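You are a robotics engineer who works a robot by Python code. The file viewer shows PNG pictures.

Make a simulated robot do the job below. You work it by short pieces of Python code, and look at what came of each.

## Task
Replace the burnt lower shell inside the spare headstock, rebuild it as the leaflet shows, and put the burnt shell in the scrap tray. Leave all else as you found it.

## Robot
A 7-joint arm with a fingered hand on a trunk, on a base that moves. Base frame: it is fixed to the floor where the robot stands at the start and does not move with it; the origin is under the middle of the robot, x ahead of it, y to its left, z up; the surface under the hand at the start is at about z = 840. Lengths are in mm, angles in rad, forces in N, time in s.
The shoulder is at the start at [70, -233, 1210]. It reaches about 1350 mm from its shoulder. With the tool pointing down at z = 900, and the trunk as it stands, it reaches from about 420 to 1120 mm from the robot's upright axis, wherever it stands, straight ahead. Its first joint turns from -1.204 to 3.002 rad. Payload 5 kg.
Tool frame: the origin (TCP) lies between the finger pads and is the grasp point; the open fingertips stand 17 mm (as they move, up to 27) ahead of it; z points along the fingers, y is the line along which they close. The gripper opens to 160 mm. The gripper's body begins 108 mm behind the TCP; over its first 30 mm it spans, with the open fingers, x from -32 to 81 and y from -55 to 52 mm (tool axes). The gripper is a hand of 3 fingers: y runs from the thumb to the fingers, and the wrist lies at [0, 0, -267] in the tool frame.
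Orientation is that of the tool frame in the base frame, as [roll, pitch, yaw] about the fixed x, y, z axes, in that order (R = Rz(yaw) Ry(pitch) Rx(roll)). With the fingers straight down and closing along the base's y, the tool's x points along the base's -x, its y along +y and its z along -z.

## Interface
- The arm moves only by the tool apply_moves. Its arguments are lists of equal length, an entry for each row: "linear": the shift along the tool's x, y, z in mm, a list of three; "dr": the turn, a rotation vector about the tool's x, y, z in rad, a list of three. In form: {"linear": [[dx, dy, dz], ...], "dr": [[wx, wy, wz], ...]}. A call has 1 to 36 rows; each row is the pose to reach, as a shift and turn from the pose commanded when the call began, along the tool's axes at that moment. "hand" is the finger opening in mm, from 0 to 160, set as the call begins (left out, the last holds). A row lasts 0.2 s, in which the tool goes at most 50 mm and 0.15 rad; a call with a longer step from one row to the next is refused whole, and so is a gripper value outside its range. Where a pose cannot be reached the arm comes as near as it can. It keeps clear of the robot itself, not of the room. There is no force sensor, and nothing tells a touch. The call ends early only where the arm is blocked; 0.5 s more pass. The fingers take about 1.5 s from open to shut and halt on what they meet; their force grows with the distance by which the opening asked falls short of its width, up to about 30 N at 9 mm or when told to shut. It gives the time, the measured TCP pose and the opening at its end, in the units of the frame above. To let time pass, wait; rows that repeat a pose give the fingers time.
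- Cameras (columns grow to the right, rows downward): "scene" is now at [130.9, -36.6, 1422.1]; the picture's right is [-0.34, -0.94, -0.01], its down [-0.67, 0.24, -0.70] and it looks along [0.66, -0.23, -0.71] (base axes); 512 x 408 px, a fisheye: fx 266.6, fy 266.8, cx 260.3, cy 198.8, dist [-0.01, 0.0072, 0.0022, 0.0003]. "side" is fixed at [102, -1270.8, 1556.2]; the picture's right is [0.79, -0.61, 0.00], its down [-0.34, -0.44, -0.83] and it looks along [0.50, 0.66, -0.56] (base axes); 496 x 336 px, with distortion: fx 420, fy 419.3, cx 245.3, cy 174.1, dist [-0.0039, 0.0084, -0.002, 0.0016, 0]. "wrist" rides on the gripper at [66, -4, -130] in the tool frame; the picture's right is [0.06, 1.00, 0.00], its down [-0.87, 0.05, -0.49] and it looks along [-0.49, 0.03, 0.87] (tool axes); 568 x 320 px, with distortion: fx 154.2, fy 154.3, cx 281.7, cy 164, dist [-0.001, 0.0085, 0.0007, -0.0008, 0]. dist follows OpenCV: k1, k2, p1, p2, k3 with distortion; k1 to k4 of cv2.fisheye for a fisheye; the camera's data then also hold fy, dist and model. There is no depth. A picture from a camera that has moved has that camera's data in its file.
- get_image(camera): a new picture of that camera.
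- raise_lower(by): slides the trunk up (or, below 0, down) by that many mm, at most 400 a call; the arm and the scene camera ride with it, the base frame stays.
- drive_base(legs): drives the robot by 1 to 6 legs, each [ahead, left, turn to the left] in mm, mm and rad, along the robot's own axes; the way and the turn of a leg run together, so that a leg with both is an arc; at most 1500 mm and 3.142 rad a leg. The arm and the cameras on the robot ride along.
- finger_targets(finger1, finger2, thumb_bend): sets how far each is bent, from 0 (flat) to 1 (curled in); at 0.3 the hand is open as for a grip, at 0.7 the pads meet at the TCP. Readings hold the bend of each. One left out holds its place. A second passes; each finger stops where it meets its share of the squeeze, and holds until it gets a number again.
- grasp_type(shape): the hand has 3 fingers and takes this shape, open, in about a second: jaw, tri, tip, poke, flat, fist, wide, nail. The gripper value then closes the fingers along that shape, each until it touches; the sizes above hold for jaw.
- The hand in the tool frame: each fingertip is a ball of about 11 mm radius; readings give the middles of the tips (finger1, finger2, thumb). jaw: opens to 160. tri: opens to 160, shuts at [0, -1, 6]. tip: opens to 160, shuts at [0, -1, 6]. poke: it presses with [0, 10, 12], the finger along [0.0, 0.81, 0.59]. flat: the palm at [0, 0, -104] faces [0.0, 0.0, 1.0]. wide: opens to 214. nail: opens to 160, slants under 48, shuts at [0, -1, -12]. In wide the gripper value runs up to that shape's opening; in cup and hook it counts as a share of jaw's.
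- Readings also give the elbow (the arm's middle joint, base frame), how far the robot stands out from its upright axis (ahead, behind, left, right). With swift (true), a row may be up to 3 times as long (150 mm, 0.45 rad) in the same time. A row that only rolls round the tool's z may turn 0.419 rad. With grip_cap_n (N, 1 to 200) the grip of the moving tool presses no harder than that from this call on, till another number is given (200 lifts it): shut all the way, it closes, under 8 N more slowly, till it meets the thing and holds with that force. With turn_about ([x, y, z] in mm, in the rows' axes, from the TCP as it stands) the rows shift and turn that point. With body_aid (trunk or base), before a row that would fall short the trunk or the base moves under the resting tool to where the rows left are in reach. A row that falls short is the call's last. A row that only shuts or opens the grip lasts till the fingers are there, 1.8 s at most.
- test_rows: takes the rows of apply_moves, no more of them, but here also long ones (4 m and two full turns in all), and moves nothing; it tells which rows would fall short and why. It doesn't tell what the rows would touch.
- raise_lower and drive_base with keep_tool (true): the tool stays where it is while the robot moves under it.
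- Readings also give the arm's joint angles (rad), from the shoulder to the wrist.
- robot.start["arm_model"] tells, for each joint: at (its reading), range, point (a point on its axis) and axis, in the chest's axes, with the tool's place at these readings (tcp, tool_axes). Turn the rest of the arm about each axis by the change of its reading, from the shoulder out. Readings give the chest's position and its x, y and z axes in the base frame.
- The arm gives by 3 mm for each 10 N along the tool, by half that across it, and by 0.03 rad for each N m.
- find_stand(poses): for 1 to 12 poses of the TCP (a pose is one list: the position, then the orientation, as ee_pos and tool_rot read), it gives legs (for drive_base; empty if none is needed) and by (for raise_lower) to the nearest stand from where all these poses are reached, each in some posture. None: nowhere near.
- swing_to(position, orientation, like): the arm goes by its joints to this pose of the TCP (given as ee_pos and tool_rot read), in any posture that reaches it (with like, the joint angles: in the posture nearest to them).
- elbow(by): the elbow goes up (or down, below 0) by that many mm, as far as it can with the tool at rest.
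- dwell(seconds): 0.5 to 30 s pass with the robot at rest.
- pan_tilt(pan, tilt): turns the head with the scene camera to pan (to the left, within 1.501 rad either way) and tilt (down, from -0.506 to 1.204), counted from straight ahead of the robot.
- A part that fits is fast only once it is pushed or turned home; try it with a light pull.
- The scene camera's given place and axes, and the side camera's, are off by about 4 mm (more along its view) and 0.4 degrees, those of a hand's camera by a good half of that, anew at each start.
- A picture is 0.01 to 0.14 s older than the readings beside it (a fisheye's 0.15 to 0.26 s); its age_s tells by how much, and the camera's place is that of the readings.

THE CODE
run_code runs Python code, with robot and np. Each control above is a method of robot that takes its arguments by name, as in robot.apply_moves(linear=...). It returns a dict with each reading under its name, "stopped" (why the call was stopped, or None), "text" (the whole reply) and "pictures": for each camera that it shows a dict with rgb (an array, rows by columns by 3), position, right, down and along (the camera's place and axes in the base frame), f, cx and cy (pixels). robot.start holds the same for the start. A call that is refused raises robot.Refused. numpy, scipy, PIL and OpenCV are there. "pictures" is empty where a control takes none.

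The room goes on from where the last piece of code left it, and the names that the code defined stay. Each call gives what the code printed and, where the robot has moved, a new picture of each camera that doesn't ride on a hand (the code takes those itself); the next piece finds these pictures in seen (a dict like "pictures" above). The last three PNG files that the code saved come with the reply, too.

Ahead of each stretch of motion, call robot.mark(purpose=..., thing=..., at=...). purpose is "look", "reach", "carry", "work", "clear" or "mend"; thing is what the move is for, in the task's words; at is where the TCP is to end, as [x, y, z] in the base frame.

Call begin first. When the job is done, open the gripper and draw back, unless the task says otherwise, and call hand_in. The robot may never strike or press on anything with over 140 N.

Request:
begin()

```text
The code runs in /workdir/runs/start0.
t: 0.0
ee_pos: [560.3, -782.2, 1075.4]
tool_rot: [3.14, -0.002, 3.141]
opening: 160.1
shape: jaw
bend: [0.3, 0.3, 0.3]
fingertips: [[14.9, 89.4, 7.4], [-15.3, 89.3, 7.4], [-0.1, -91.9, 4.4]]
joint angles: [-0.068, 2.077, -0.038, 1.669, -1.401, 0.485, 0.147]
elbow: [126.9, -727.2, 1477.4]
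trunk travel left (down, up): [-600.0, 340.0]
robot x, y, heading: [0.6, -2.2, -0.0]
stands out: [607.0, 280.0, 280.0, 888.0]
chest position: [2.2, -7.6, 1209.4]
chest axes: [[1.0, 0.0, -0.0024], [0.0, 1.0, 0.0064], [0.0024, -0.0064, 1.0]]
head pan, tilt: [-0.342, 0.785]
at 0 s; pictures: scene, side
```

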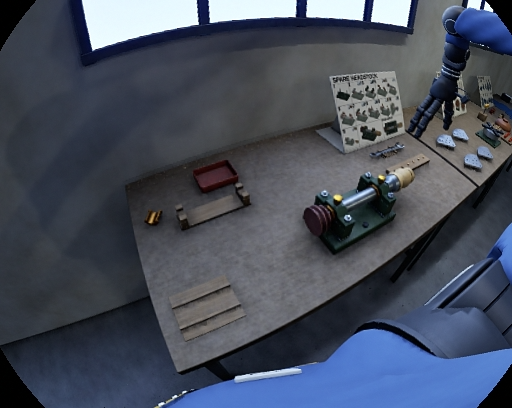

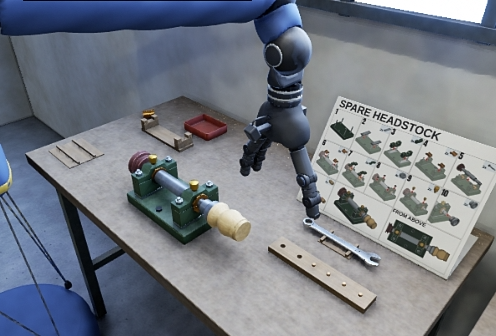

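```python
import numpy as np, cv2
from PIL import Image
print(robot.start.keys())
print(robot.start['arm_model'])
def save(p,name,scale=2,box=None):
    im = p['rgb'] if isinstance(p,dict) else p
    im = np.asarray(im)
    if box is not None:
        x0,y0,x1,y1=box
        im=im[y0:y1,x0:x1]
    im=cv2.resize(im,None,fx=scale,fy=scale,interpolation=cv2.INTER_CUBIC)
    Image.fromarray(im).save(name)
r=robot.get_image(camera='wrist')
print(r['text'])
w=r['pictures']['wrist']
print({k:v for k,v in w.items() if k!='rgb'})
save(w,'w.png',2.5)
S0=robot.start['pictures']
print({k:v for k,v in S0['scene'].items() if k!='rgb'})
save(S0['scene'],'s.png',3)
save(S0['side'],'d.png',3)
```

```text
dict_keys(['stopped', 'text', 't', 'ee_pos', 'tool_rot', 'opening', 'shape', 'bend', 'fingertips', 'joint angles', 'elbow', 'trunk travel left (down, up)', 'robot x, y, heading', 'stands out', 'chest position', 'chest axes', 'head pan, tilt', 'pictures', 'arm_model'])
{'at': [-0.06824, 2.07642, -0.0384, 1.66801, -1.4015, 0.48503, 0.14748], 'range': [[-1.15192, 2.96706], [-0.40143, 2.56563], [-2.56563, 2.56563], [0.03491, 2.51327], [-1.46608, 1.46608], [-2.00713, 2.00713], [-3.00197, 3.00197]], 'point': [[67.1, -137.6, 1.6], [67.1, -225.5, 2.1], [72.5, -372.4, 84.5], [122.5, -715.8, 273.0], [546.0, -720.8, 228.9], [552.8, -765.2, 146.1], [553.0, -765.9, 91.1]], 'axis': [[0.0, -1.0, 0.0064], [-0.9978, 0.0004, 0.0659], [0.0319, -0.8718, 0.4889], [0.0958, 0.4896, 0.8667], [0.1284, -0.8695, 0.4769], [0.9891, 0.1471, 0.0019], [0.0037, -0.0117, -0.9999]], 'slides': [False, False, False, False, False, False, False], 'tcp': [553.8, -768.3, -120.6], 'tool_axes': [[-1.0, -0.0002, -0.0037], [-0.0001, 0.9999, -0.0117], [0.0037, -0.0117, -0.9999]]}
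taken
{'position': array([ 493.1, -786.9, 1207.2]), 'right': array([-6.26e-02,  9.98e-01, -2.00e-04]), 'down': array([0.8698, 0.0546, 0.4902]), 'along': array([ 0.4893,  0.0304, -0.8716]), 'f': 154.2, 'cx': 281.7, 'cy': 164.0, 'fy': 154.3, 'dist': array([-0.001 ,  0.0085,  0.0007, -0.0008,  0.    ]), 'model': 'radial', 'age_s': 0.098}
{'position': array([ 130.9,  -36.6, 1422.1]), 'right': array([-0.3354, -0.942 , -0.0052]), 'down': array([-0.6681,  0.2418, -0.7037]), 'along': array([ 0.6642, -0.2326, -0.7105]), 'f': 266.6, 'cx': 260.3, 'cy': 198.8, 'fy': 266.8, 'dist': array([-0.01  ,  0.0072,  0.0022,  0.0003]), 'model': 'fisheye', 'age_s': 0.216}
at 0 s; pictures: w.png, s.png, d.png
```

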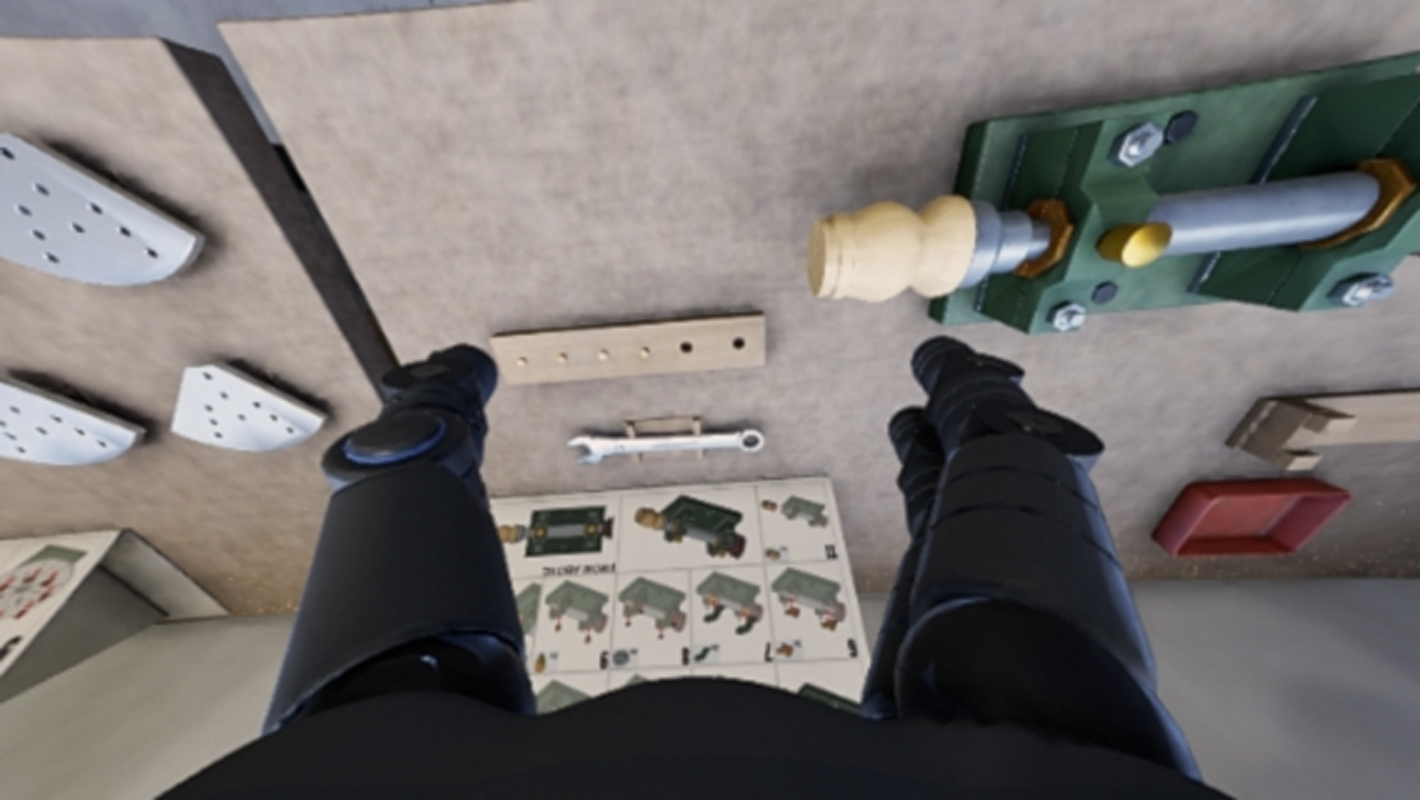

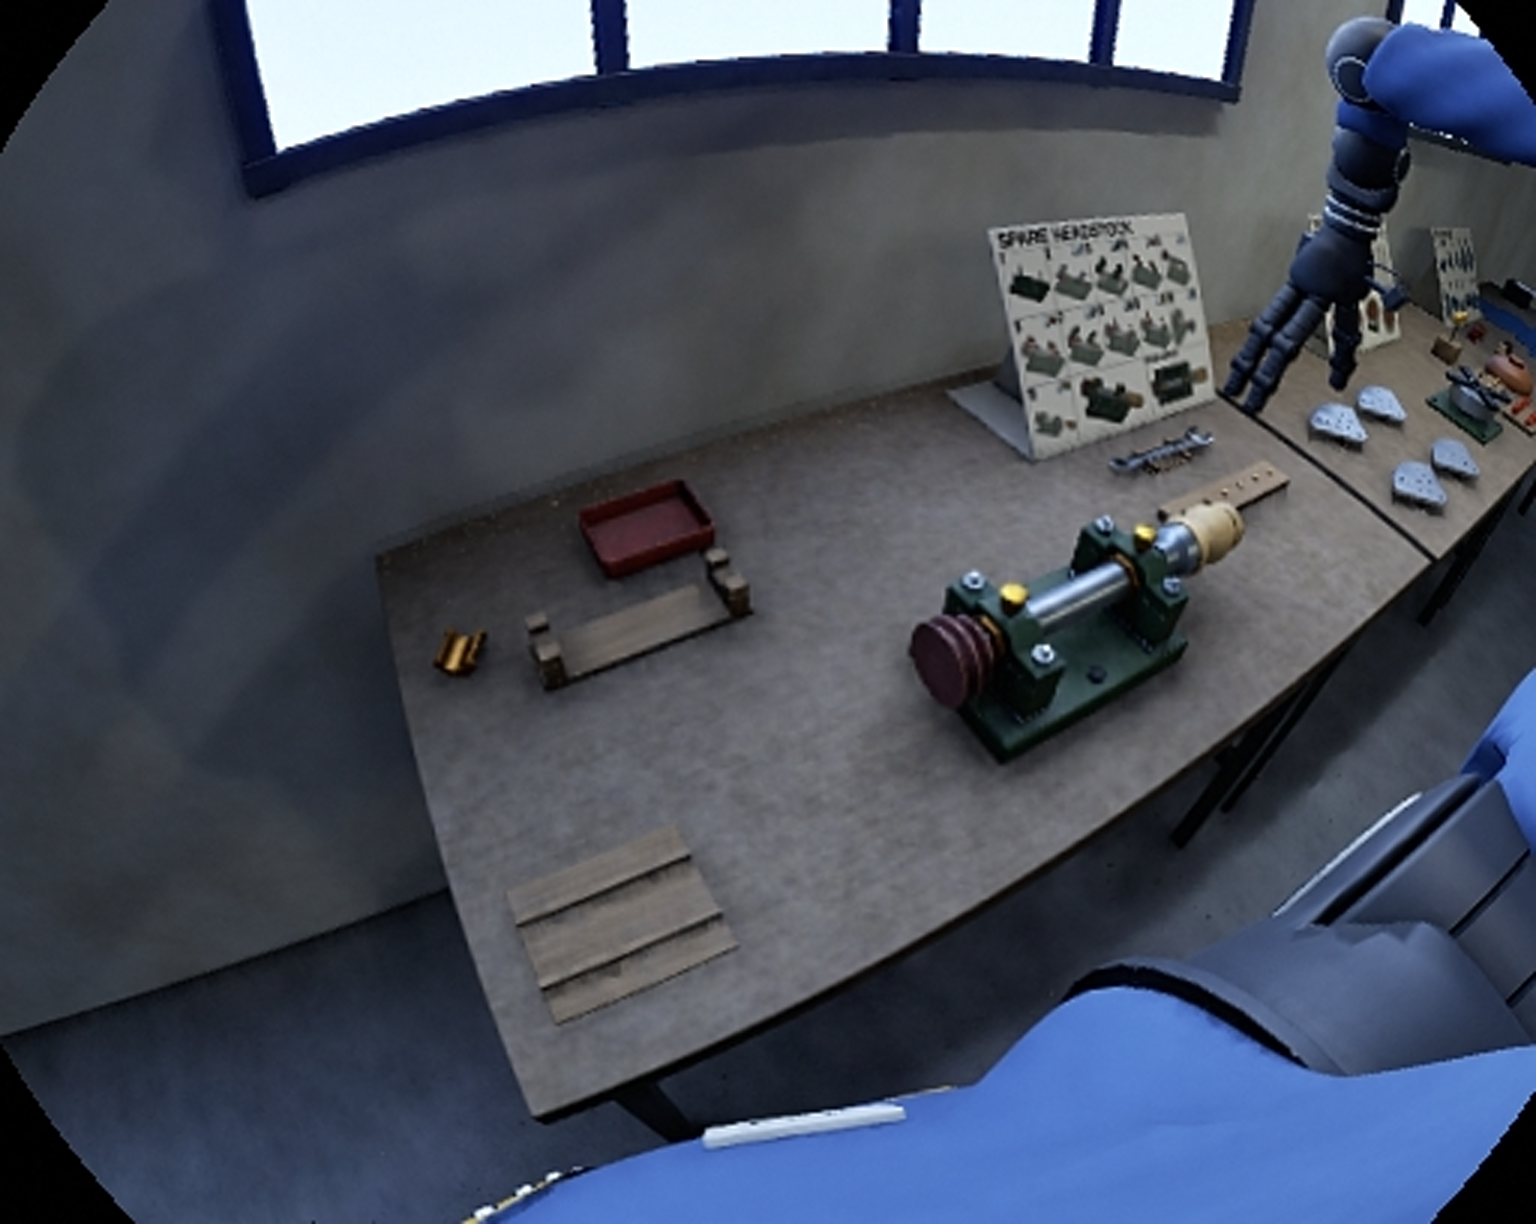

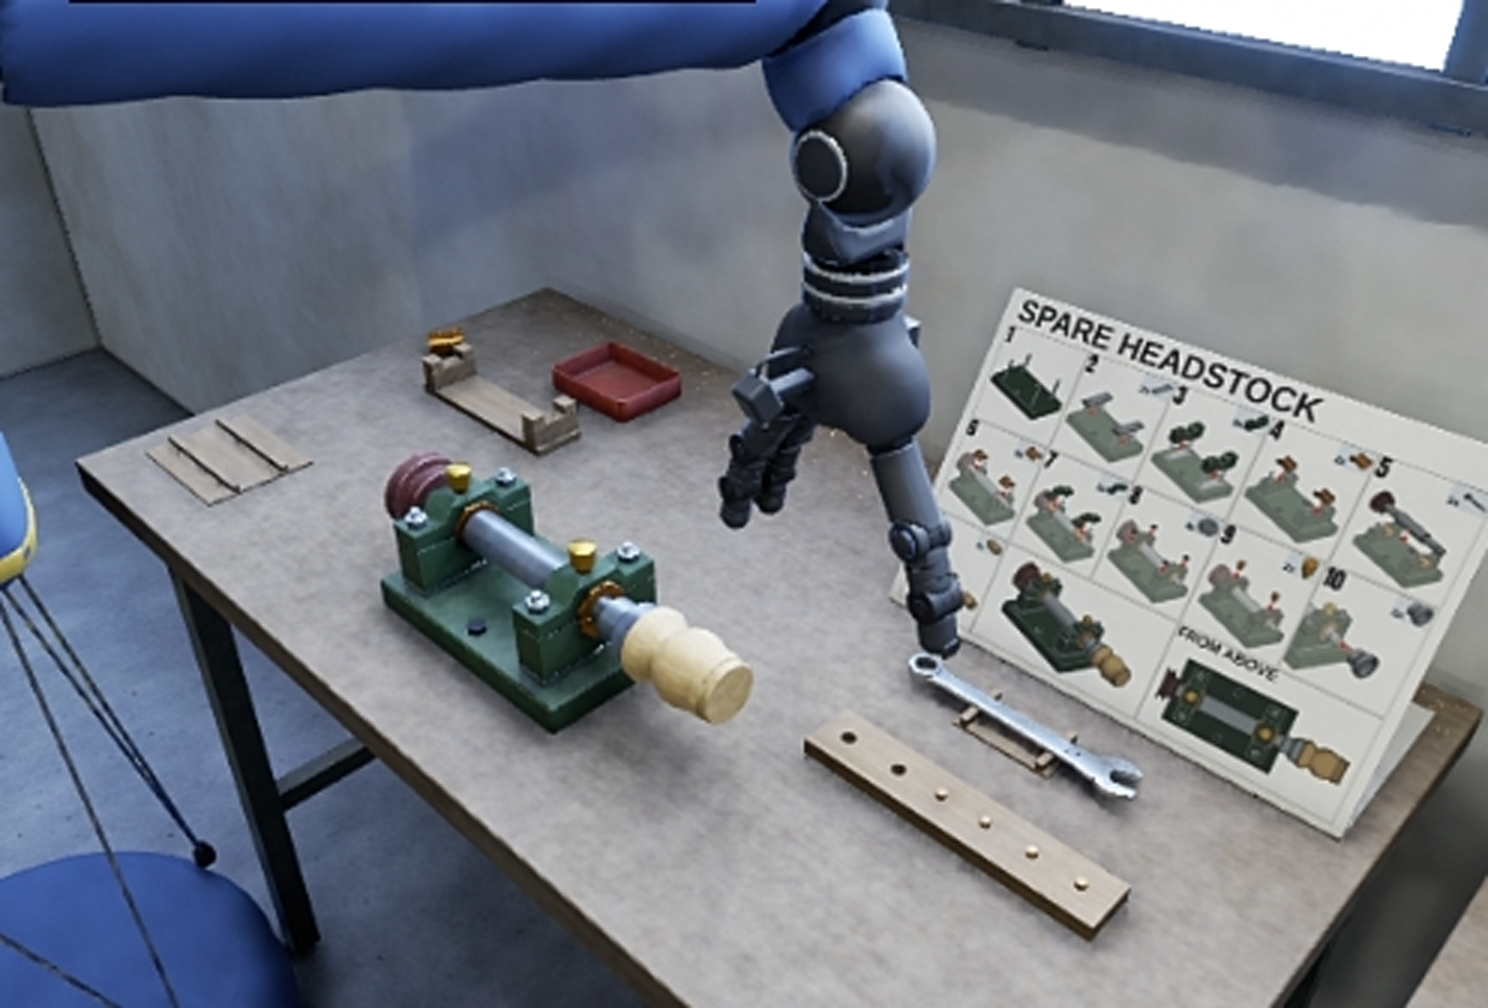

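```python
def save(p,name,scale=2,box=None,interp=cv2.INTER_LANCZOS4,gamma=1.0,rot=False):
    im = p['rgb'] if isinstance(p,dict) else p
    im = np.asarray(im)
    if box is not None:
        x0,y0,x1,y1=box
        im=im[y0:y1,x0:x1]
    if gamma!=1.0:
        im=(255*(im/255.)**gamma).astype(np.uint8)
    im=cv2.resize(im,None,fx=scale,fy=scale,interpolation=interp)
    if rot: im=im[::-1,::-1]
    Image.fromarray(im).save(name)
save(S0['side'],'a.png',7,(295,90,496,285))
save(S0['side'],'b.png',9,(115,140,265,255))
save(w,'c.png',6,(310,10,568,150),gamma=0.8)
```

```text
at 0 s; pictures: a.png, b.png, c.png
```

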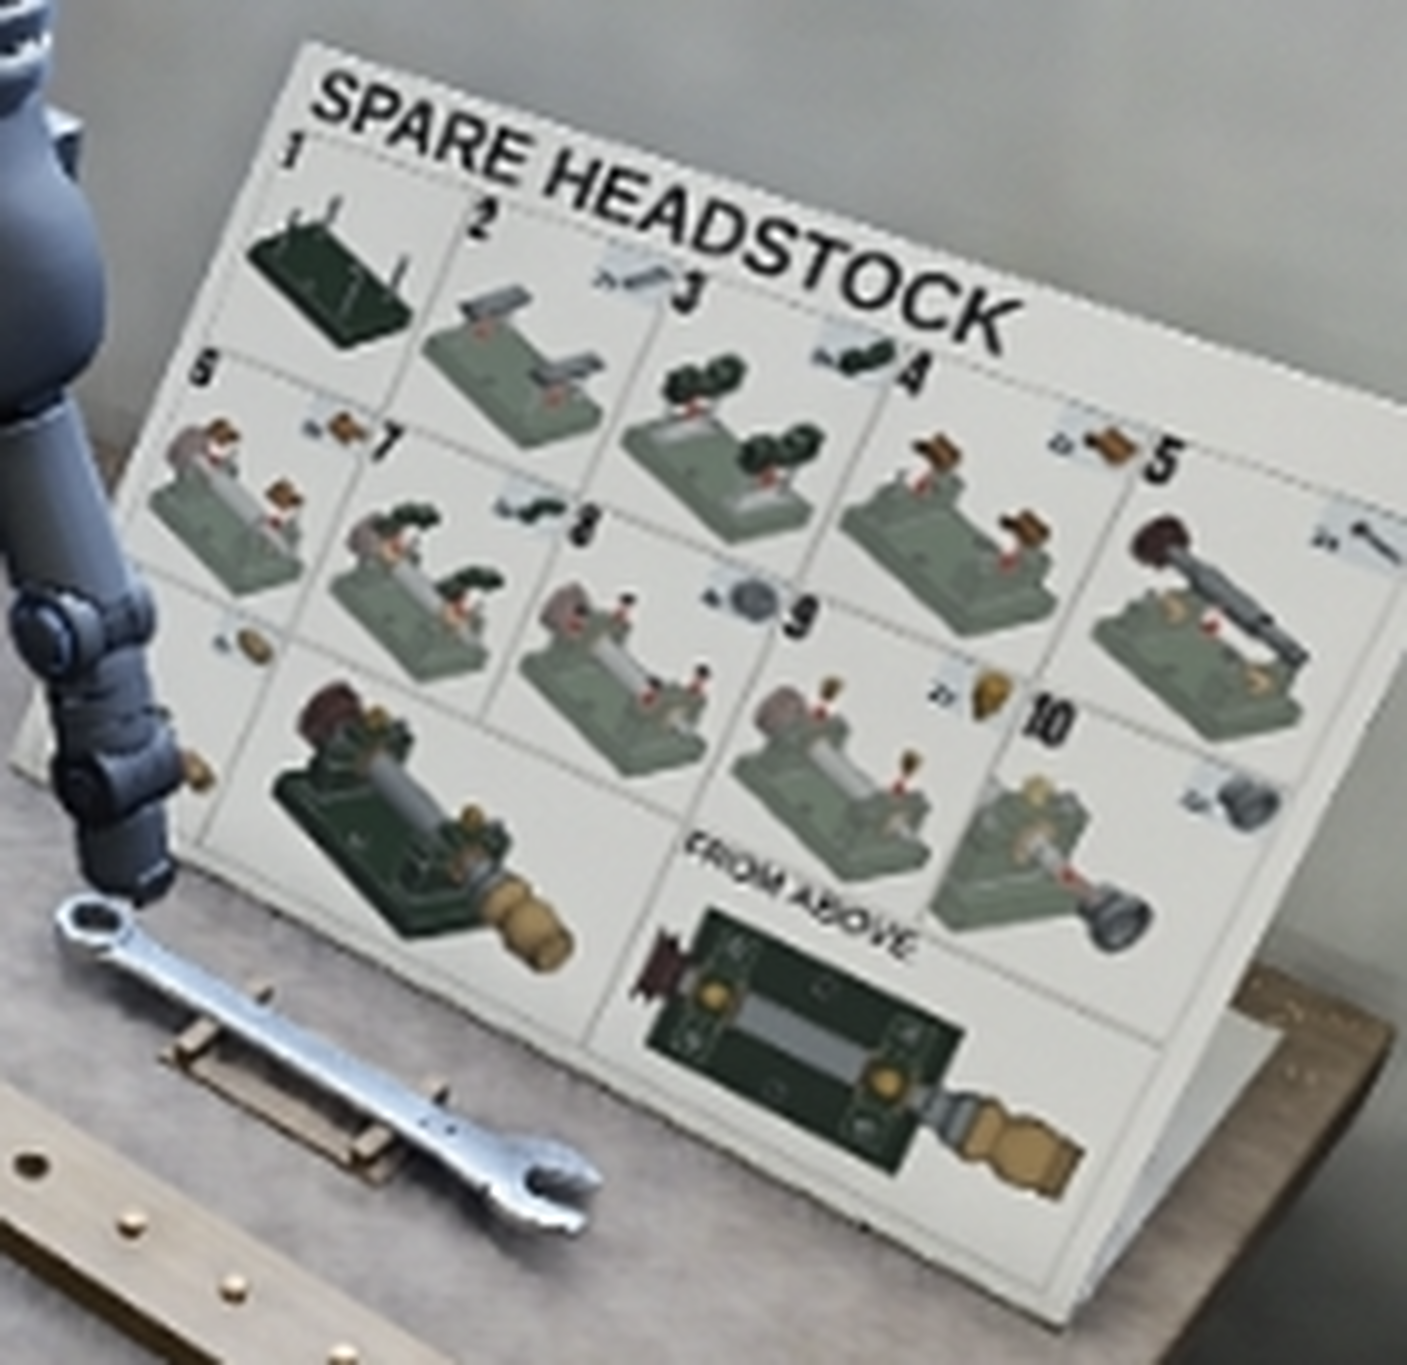

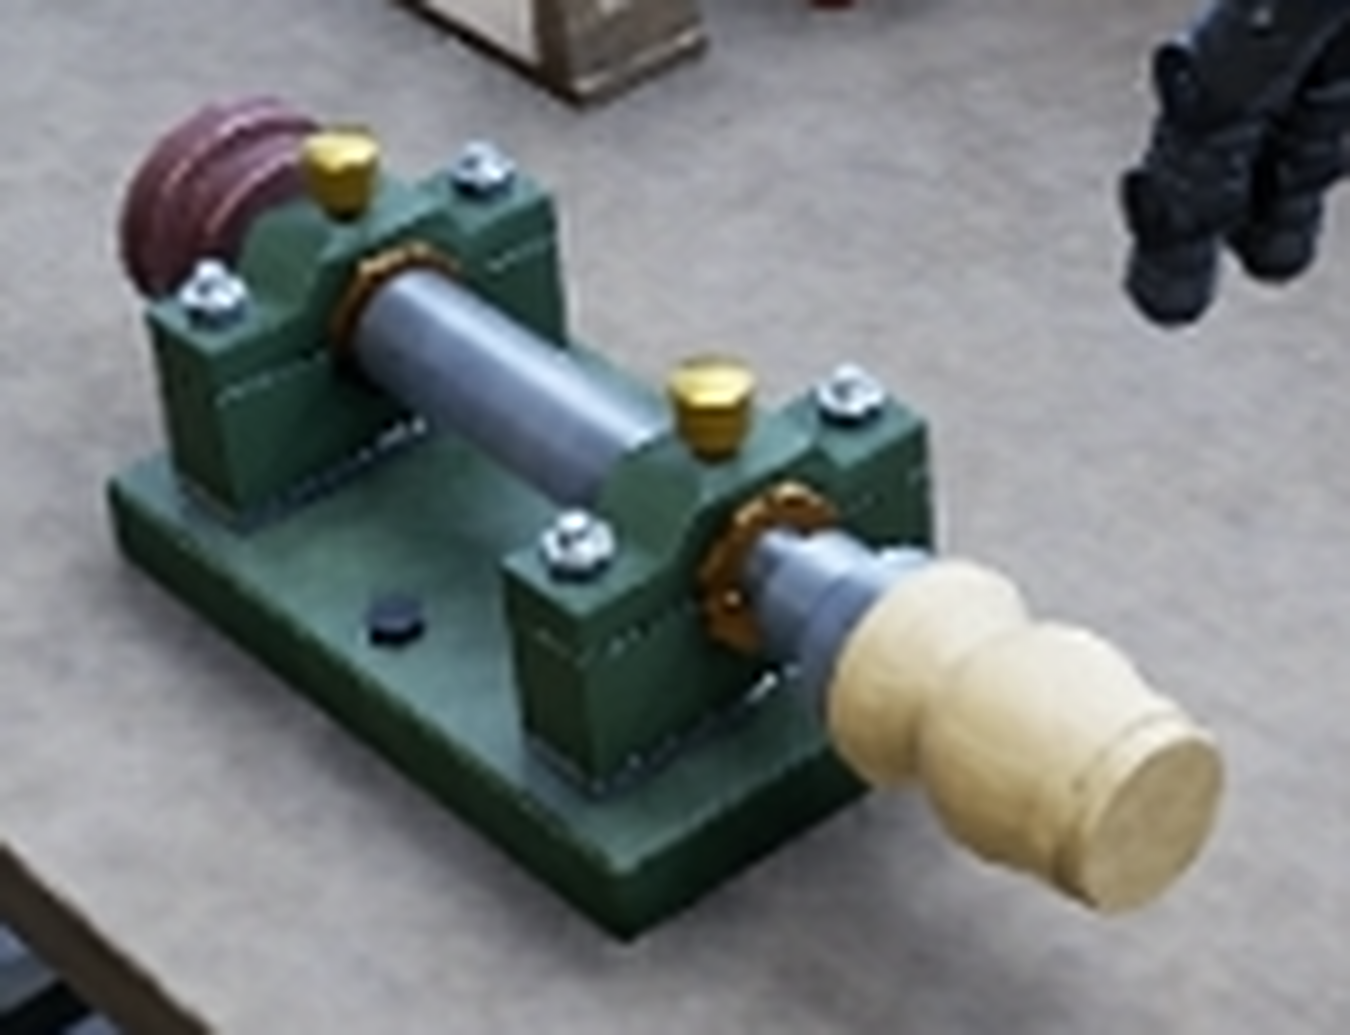

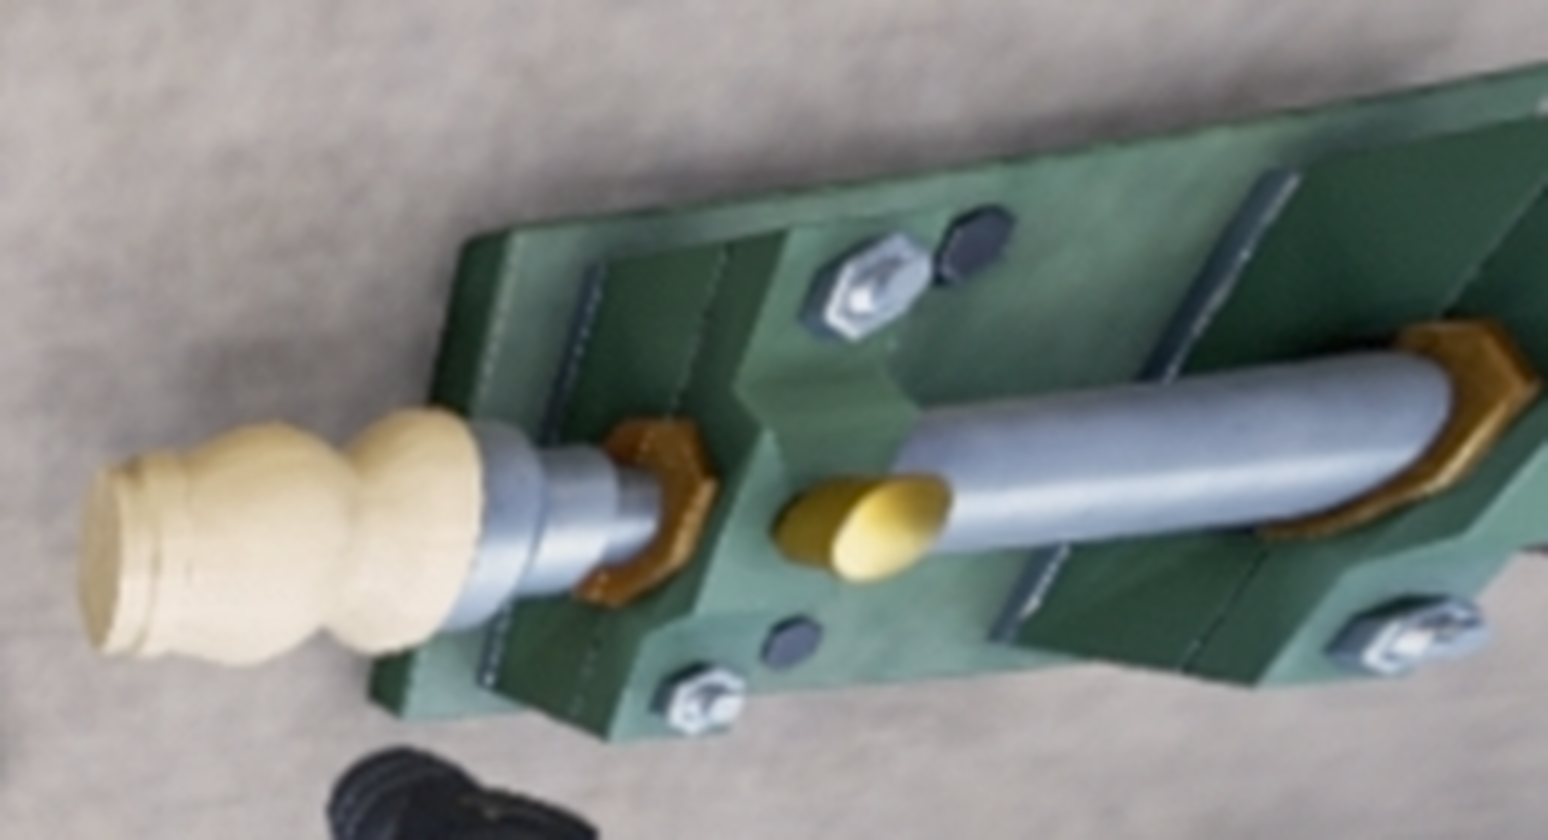

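```python
from scipy.spatial.transform import Rotation as Rot
from scipy.optimize import least_squares
np.set_printoptions(precision=2,suppress=True,linewidth=160)
def camR(p):
    R=np.array([p['right'],p['down'],p['along']],float)
    u,s,vt=np.linalg.svd(R); return u@vt
def Kmat(p): return np.array([[p['f'],0,p['cx']],[0,p.get('fy',p['f']),p['cy']],[0,0,1.]])
def proj(p,P):
    P=np.atleast_2d(np.asarray(P,float))
    X=(P-p['position'])@camR(p).T
    d=np.asarray(p['dist'],float)
    if p['model']=='fisheye':
        r=np.hypot(X[:,0],X[:,1]); th=np.arctan2(r,X[:,2])
        td=th*(1+d[0]*th**2+d[1]*th**4+d[2]*th**6+d[3]*th**8)
        x=X[:,0]/r*td; y=X[:,1]/r*td
    else:
        a=X[:,0]/X[:,2]; b=X[:,1]/X[:,2]; r2=a*a+b*b
        k=1+d[0]*r2+d[1]*r2**2+d[4]*r2**3
        x=a*k+2*d[2]*a*b+d[3]*(r2+2*a*a); y=b*k+d[2]*(r2+2*b*b)+2*d[3]*a*b
    return np.c_[p['f']*x+p['cx'],p['fy']*y+p['cy']]
def ray(p,uv):
    uv=np.asarray(uv,float).reshape(-1,1,2)
    if p['model']=='fisheye':
        n=cv2.fisheye.undistortPoints(uv,Kmat(p),np.asarray(p['dist'],float)).reshape(-1,2)
    else:
        n=cv2.undistortPointsIter(uv,Kmat(p),np.asarray(p['dist'],float),None,None,(3,100,1e-9)).reshape(-1,2)
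    d=np.c_[n,np.ones(len(n))]@camR(p)
    d/=np.linalg.norm(d,axis=1)[:,None]
    return d[0] if len(d)==1 else d
def onz(p,uv,z):
    d=ray(p,uv); o=p['position']
    if d.ndim==1: return o+d*(z-o[2])/d[2]
    return o+d*((z-o[2])/d[:,2])[:,None]
def tri(obs):
    A=np.zeros((3,3));b=np.zeros(3)
    for p,uv in obs:
        d=ray(p,uv);M=np.eye(3)-np.outer(d,d);A+=M;b+=M@p['position']
    P=np.linalg.solve(A,b)
    return P,[ (proj(p,P)[0]-np.array(uv)).round(1).tolist() for p,uv in obs]
def un(X,Y,scale,x0=0,y0=0): return (x0+(X+.5)/scale-.5,y0+(Y+.5)/scale-.5)
sc0,sd0,w0=S0['scene'],S0['side'],w
pts={'N1':[(sd0,un(213,283,9,115,140)),(sc0,un(1043,652,3))],
'N2':[(sd0,un(483,163,9,115,140)),(sc0,un(972,579,3)),(w0,un(1430,632,6,310,10))],
'N3':[(sd0,un(577,535,9,115,140)),(sc0,un(1172,585,3)),(w0,un(885,280,6,310,10))],
'N4':[(sd0,un(851,385,9,115,140)),(sc0,un(1103,522,3)),(w0,un(708,697,6,310,10))],
'C1':[(sd0,un(340,150,9,115,140)),(sc0,un(1013,594,3))],
'C2':[(sd0,un(711,380,9,115,140)),(sc0,un(1144,532,3)),(w0,un(893,527,6,310,10))],
'hole1':[(sd0,un(849,737,3)),(w0,un(738,343,2.5)),(sc0,un(1163,514,3))],
'hole2':[(sd0,un(898,769,3)),(w0,un(685,348,2.5))],
'peg1':[(sd0,un(941,793,3)),(w0,un(645,352,2.5))],
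'peg2':[(sd0,un(986,821,3)),(w0,un(603,355,2.5))],
'peg3':[(sd0,un(1032,852,3)),(w0,un(563,357,2.5))],
'peg4':[(sd0,un(1081,883,3)),(w0,un(522,361,2.5))],
'ring':[(sd0,un(926,663,3)),(w0,un(750,440,2.5)),(sc0,un(1120,463,3))],
'jaw':[(sd0,un(1125,778,3)),(w0,un(580,450,2.5))],
'newshell':[(sd0,un(445,342,3)),(sc0,un(460,652,3))],
'tray':[(sd0,un(618,375,3)),(sc0,un(648,528,3)),(w0,un(1255,517,2.5))],
'tabcorner':[(sd0,un(77,461,3)),(sc0,un(535,1115,3))],
'tabcorner2':[(sd0,un(547,288,3)),(sc0,un(377,556,3))],
'slatA':[(sd0,un(147,452,3)),(sc0,un(558,1022,3))],
'slatB':[(sd0,un(210,504,3)),(sc0,un(738,945,3))],
'slatC':[(sd0,un(312,462,3)),(sc0,un(676,825,3))],
'slatD':[(sd0,un(247,416,3)),(sc0,un(507,890,3))],
'wood_end':[(sd0,un(1150,820,9,115,140)),(w0,un(100,555,6,310,10))],
}
for k,o in pts.items(): print(k,*tri(o))
save(sc0,'a.png',10,(290,155,425,262),gamma=0.8)
save(sc0,'b.png',10,(135,150,260,240),gamma=0.7)
save(sd0,'c.png',12,(130,100,235,160),gamma=0.9)
```

```text
N1 [ 439.73 -368.52  947.87] [[0.9, -1.0], [0.5, 1.3]]
N2 [ 532.12 -356.26  945.17] [[-0.2, 0.1], [1.6, 2.4], [1.3, 4.9]]
N3 [ 461.01 -539.9   944.73] [[0.3, 0.5], [2.0, 1.9], [1.6, 5.8]]
N4 [ 557.78 -525.22  944.2 ] [[0.4, 0.4], [1.7, 2.3], [2.3, 4.7]]
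C1 [ 487.13 -361.57  972.25] [[0.7, -0.9], [0.4, 1.1]]
C2 [ 509.83 -531.37  970.4 ] [[0.3, 0.2], [1.7, 2.1], [1.8, 5.1]]
hole1 [ 635.2  -732.38  836.68] [[2.2, 1.0], [4.6, 5.6], [3.5, 2.9]]
hole2 [ 618.49 -797.5   866.03] [[0.2, -0.1], [0.1, -0.2]]
peg1 [ 625.53 -835.05  866.29] [[-0.2, 0.1], [-0.1, 0.1]]
peg2 [ 631.31 -874.56  866.27] [[-0.3, 0.1], [-0.1, 0.3]]
peg3 [ 637.02 -913.27  863.9 ] [[-0.4, 0.2], [-0.2, 0.4]]
peg4 [ 643.25 -952.53  863.78] [[-0.3, 0.2], [-0.1, 0.3]]
ring [ 731.56 -716.88  856.4 ] [[1.1, 0.6], [2.0, 2.6], [1.3, 1.5]]
jaw [ 745.4  -907.68  864.46] [[-0.8, 0.7], [-0.3, 0.9]]
newshell [688.94 101.37 860.29] [[0.4, -0.6], [0.3, 0.8]]
tray [ 797.79 -118.39  864.13] [[-1.6, 0.8], [0.5, 0.8], [-0.5, 3.0]]
tabcorner [247.67 106.68 843.15] [[1.1, -0.5], [0.5, 1.6]]
tabcorner2 [894.14 202.28 845.2 ] [[0.3, -0.6], [0.3, 0.8]]
slatA [312.81  72.34 847.5 ] [[0.9, -0.5], [0.4, 1.3]]
slatB [334.24 -72.52 846.08] [[1.0, -0.7], [0.5, 1.5]]
slatC [449.59 -56.91 847.08] [[0.7, -0.6], [0.4, 1.1]]
slatD [430.62  90.3  846.18] [[0.8, -0.8], [0.5, 1.5]]
wood_end [ 523.84 -709.57  931.49] [[0.4, 0.1], [0.5, -0.4]]
at 0 s; pictures: a.png, b.png, c.png
```

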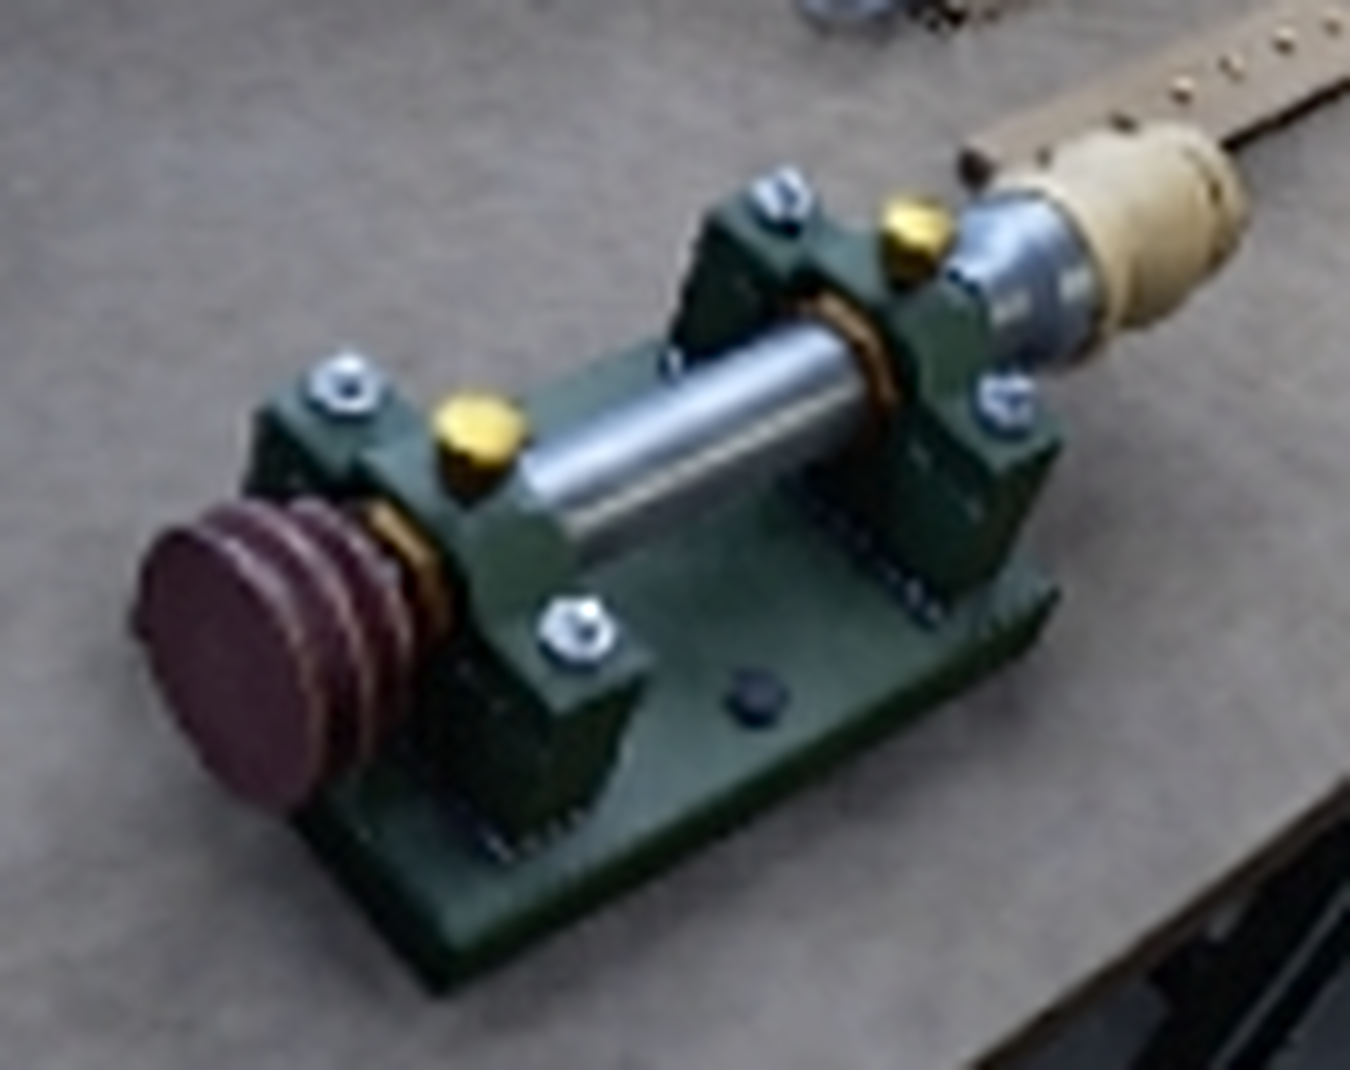

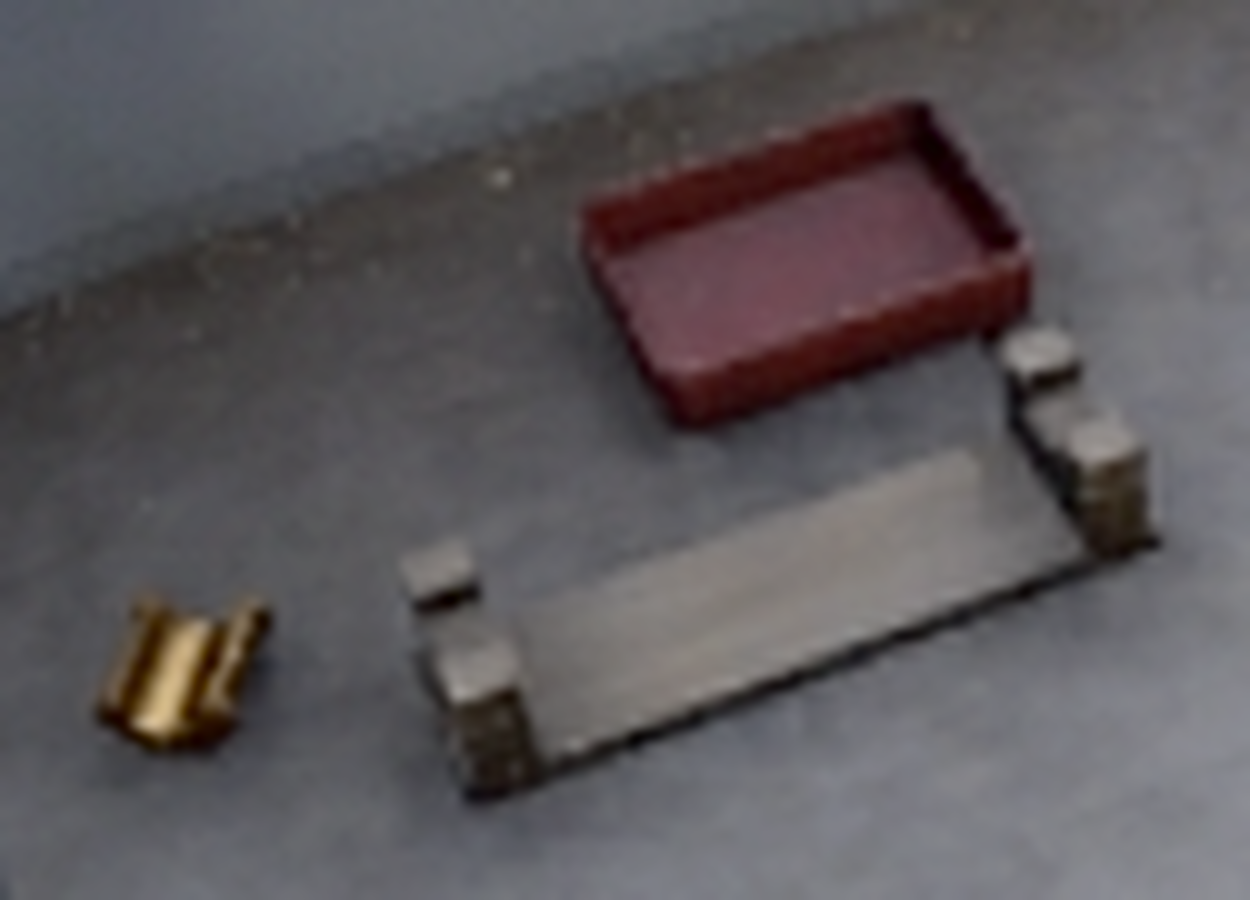

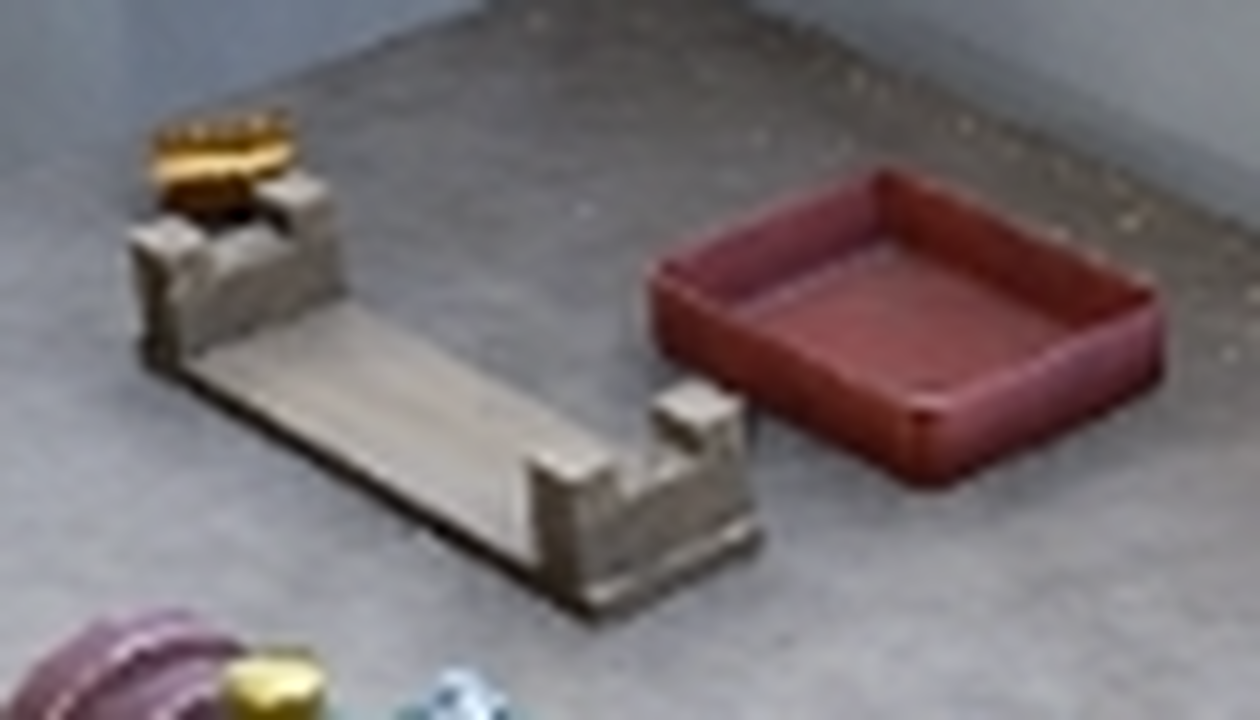

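```python
ims=[robot.get_image(camera='wrist')['pictures']['wrist'] for i in range(6)]
print(np.std(np.array([i['rgb'] for i in ims],float),axis=0).mean())
def avgpic(cam,n=4):
    ims=[robot.get_image(camera=cam)['pictures'][cam] for i in range(n)]
    p=dict(ims[-1]); p['rgb']=np.mean([i['rgb'] for i in ims],axis=0).round().astype(np.uint8); return p
w0=dict(ims[0]); w0['rgb']=np.mean([i['rgb'] for i in ims],axis=0).round().astype(np.uint8)
save(w0,'a.png',9,(190,185,355,290),rot=True)
save(w0,'b.png',11,(190,115,320,195),rot=True)
sd0=avgpic('side',6); sc0=avgpic('scene',6)
save(sd0,'c.png',12,(340,140,460,230))
print(robot.get_image(camera='side').keys())
```

```text
3.617930556238522
dict_keys(['stopped', 'text', 'taken', 'pictures'])
at 0 s; pictures: a.png, b.png, c.png
```

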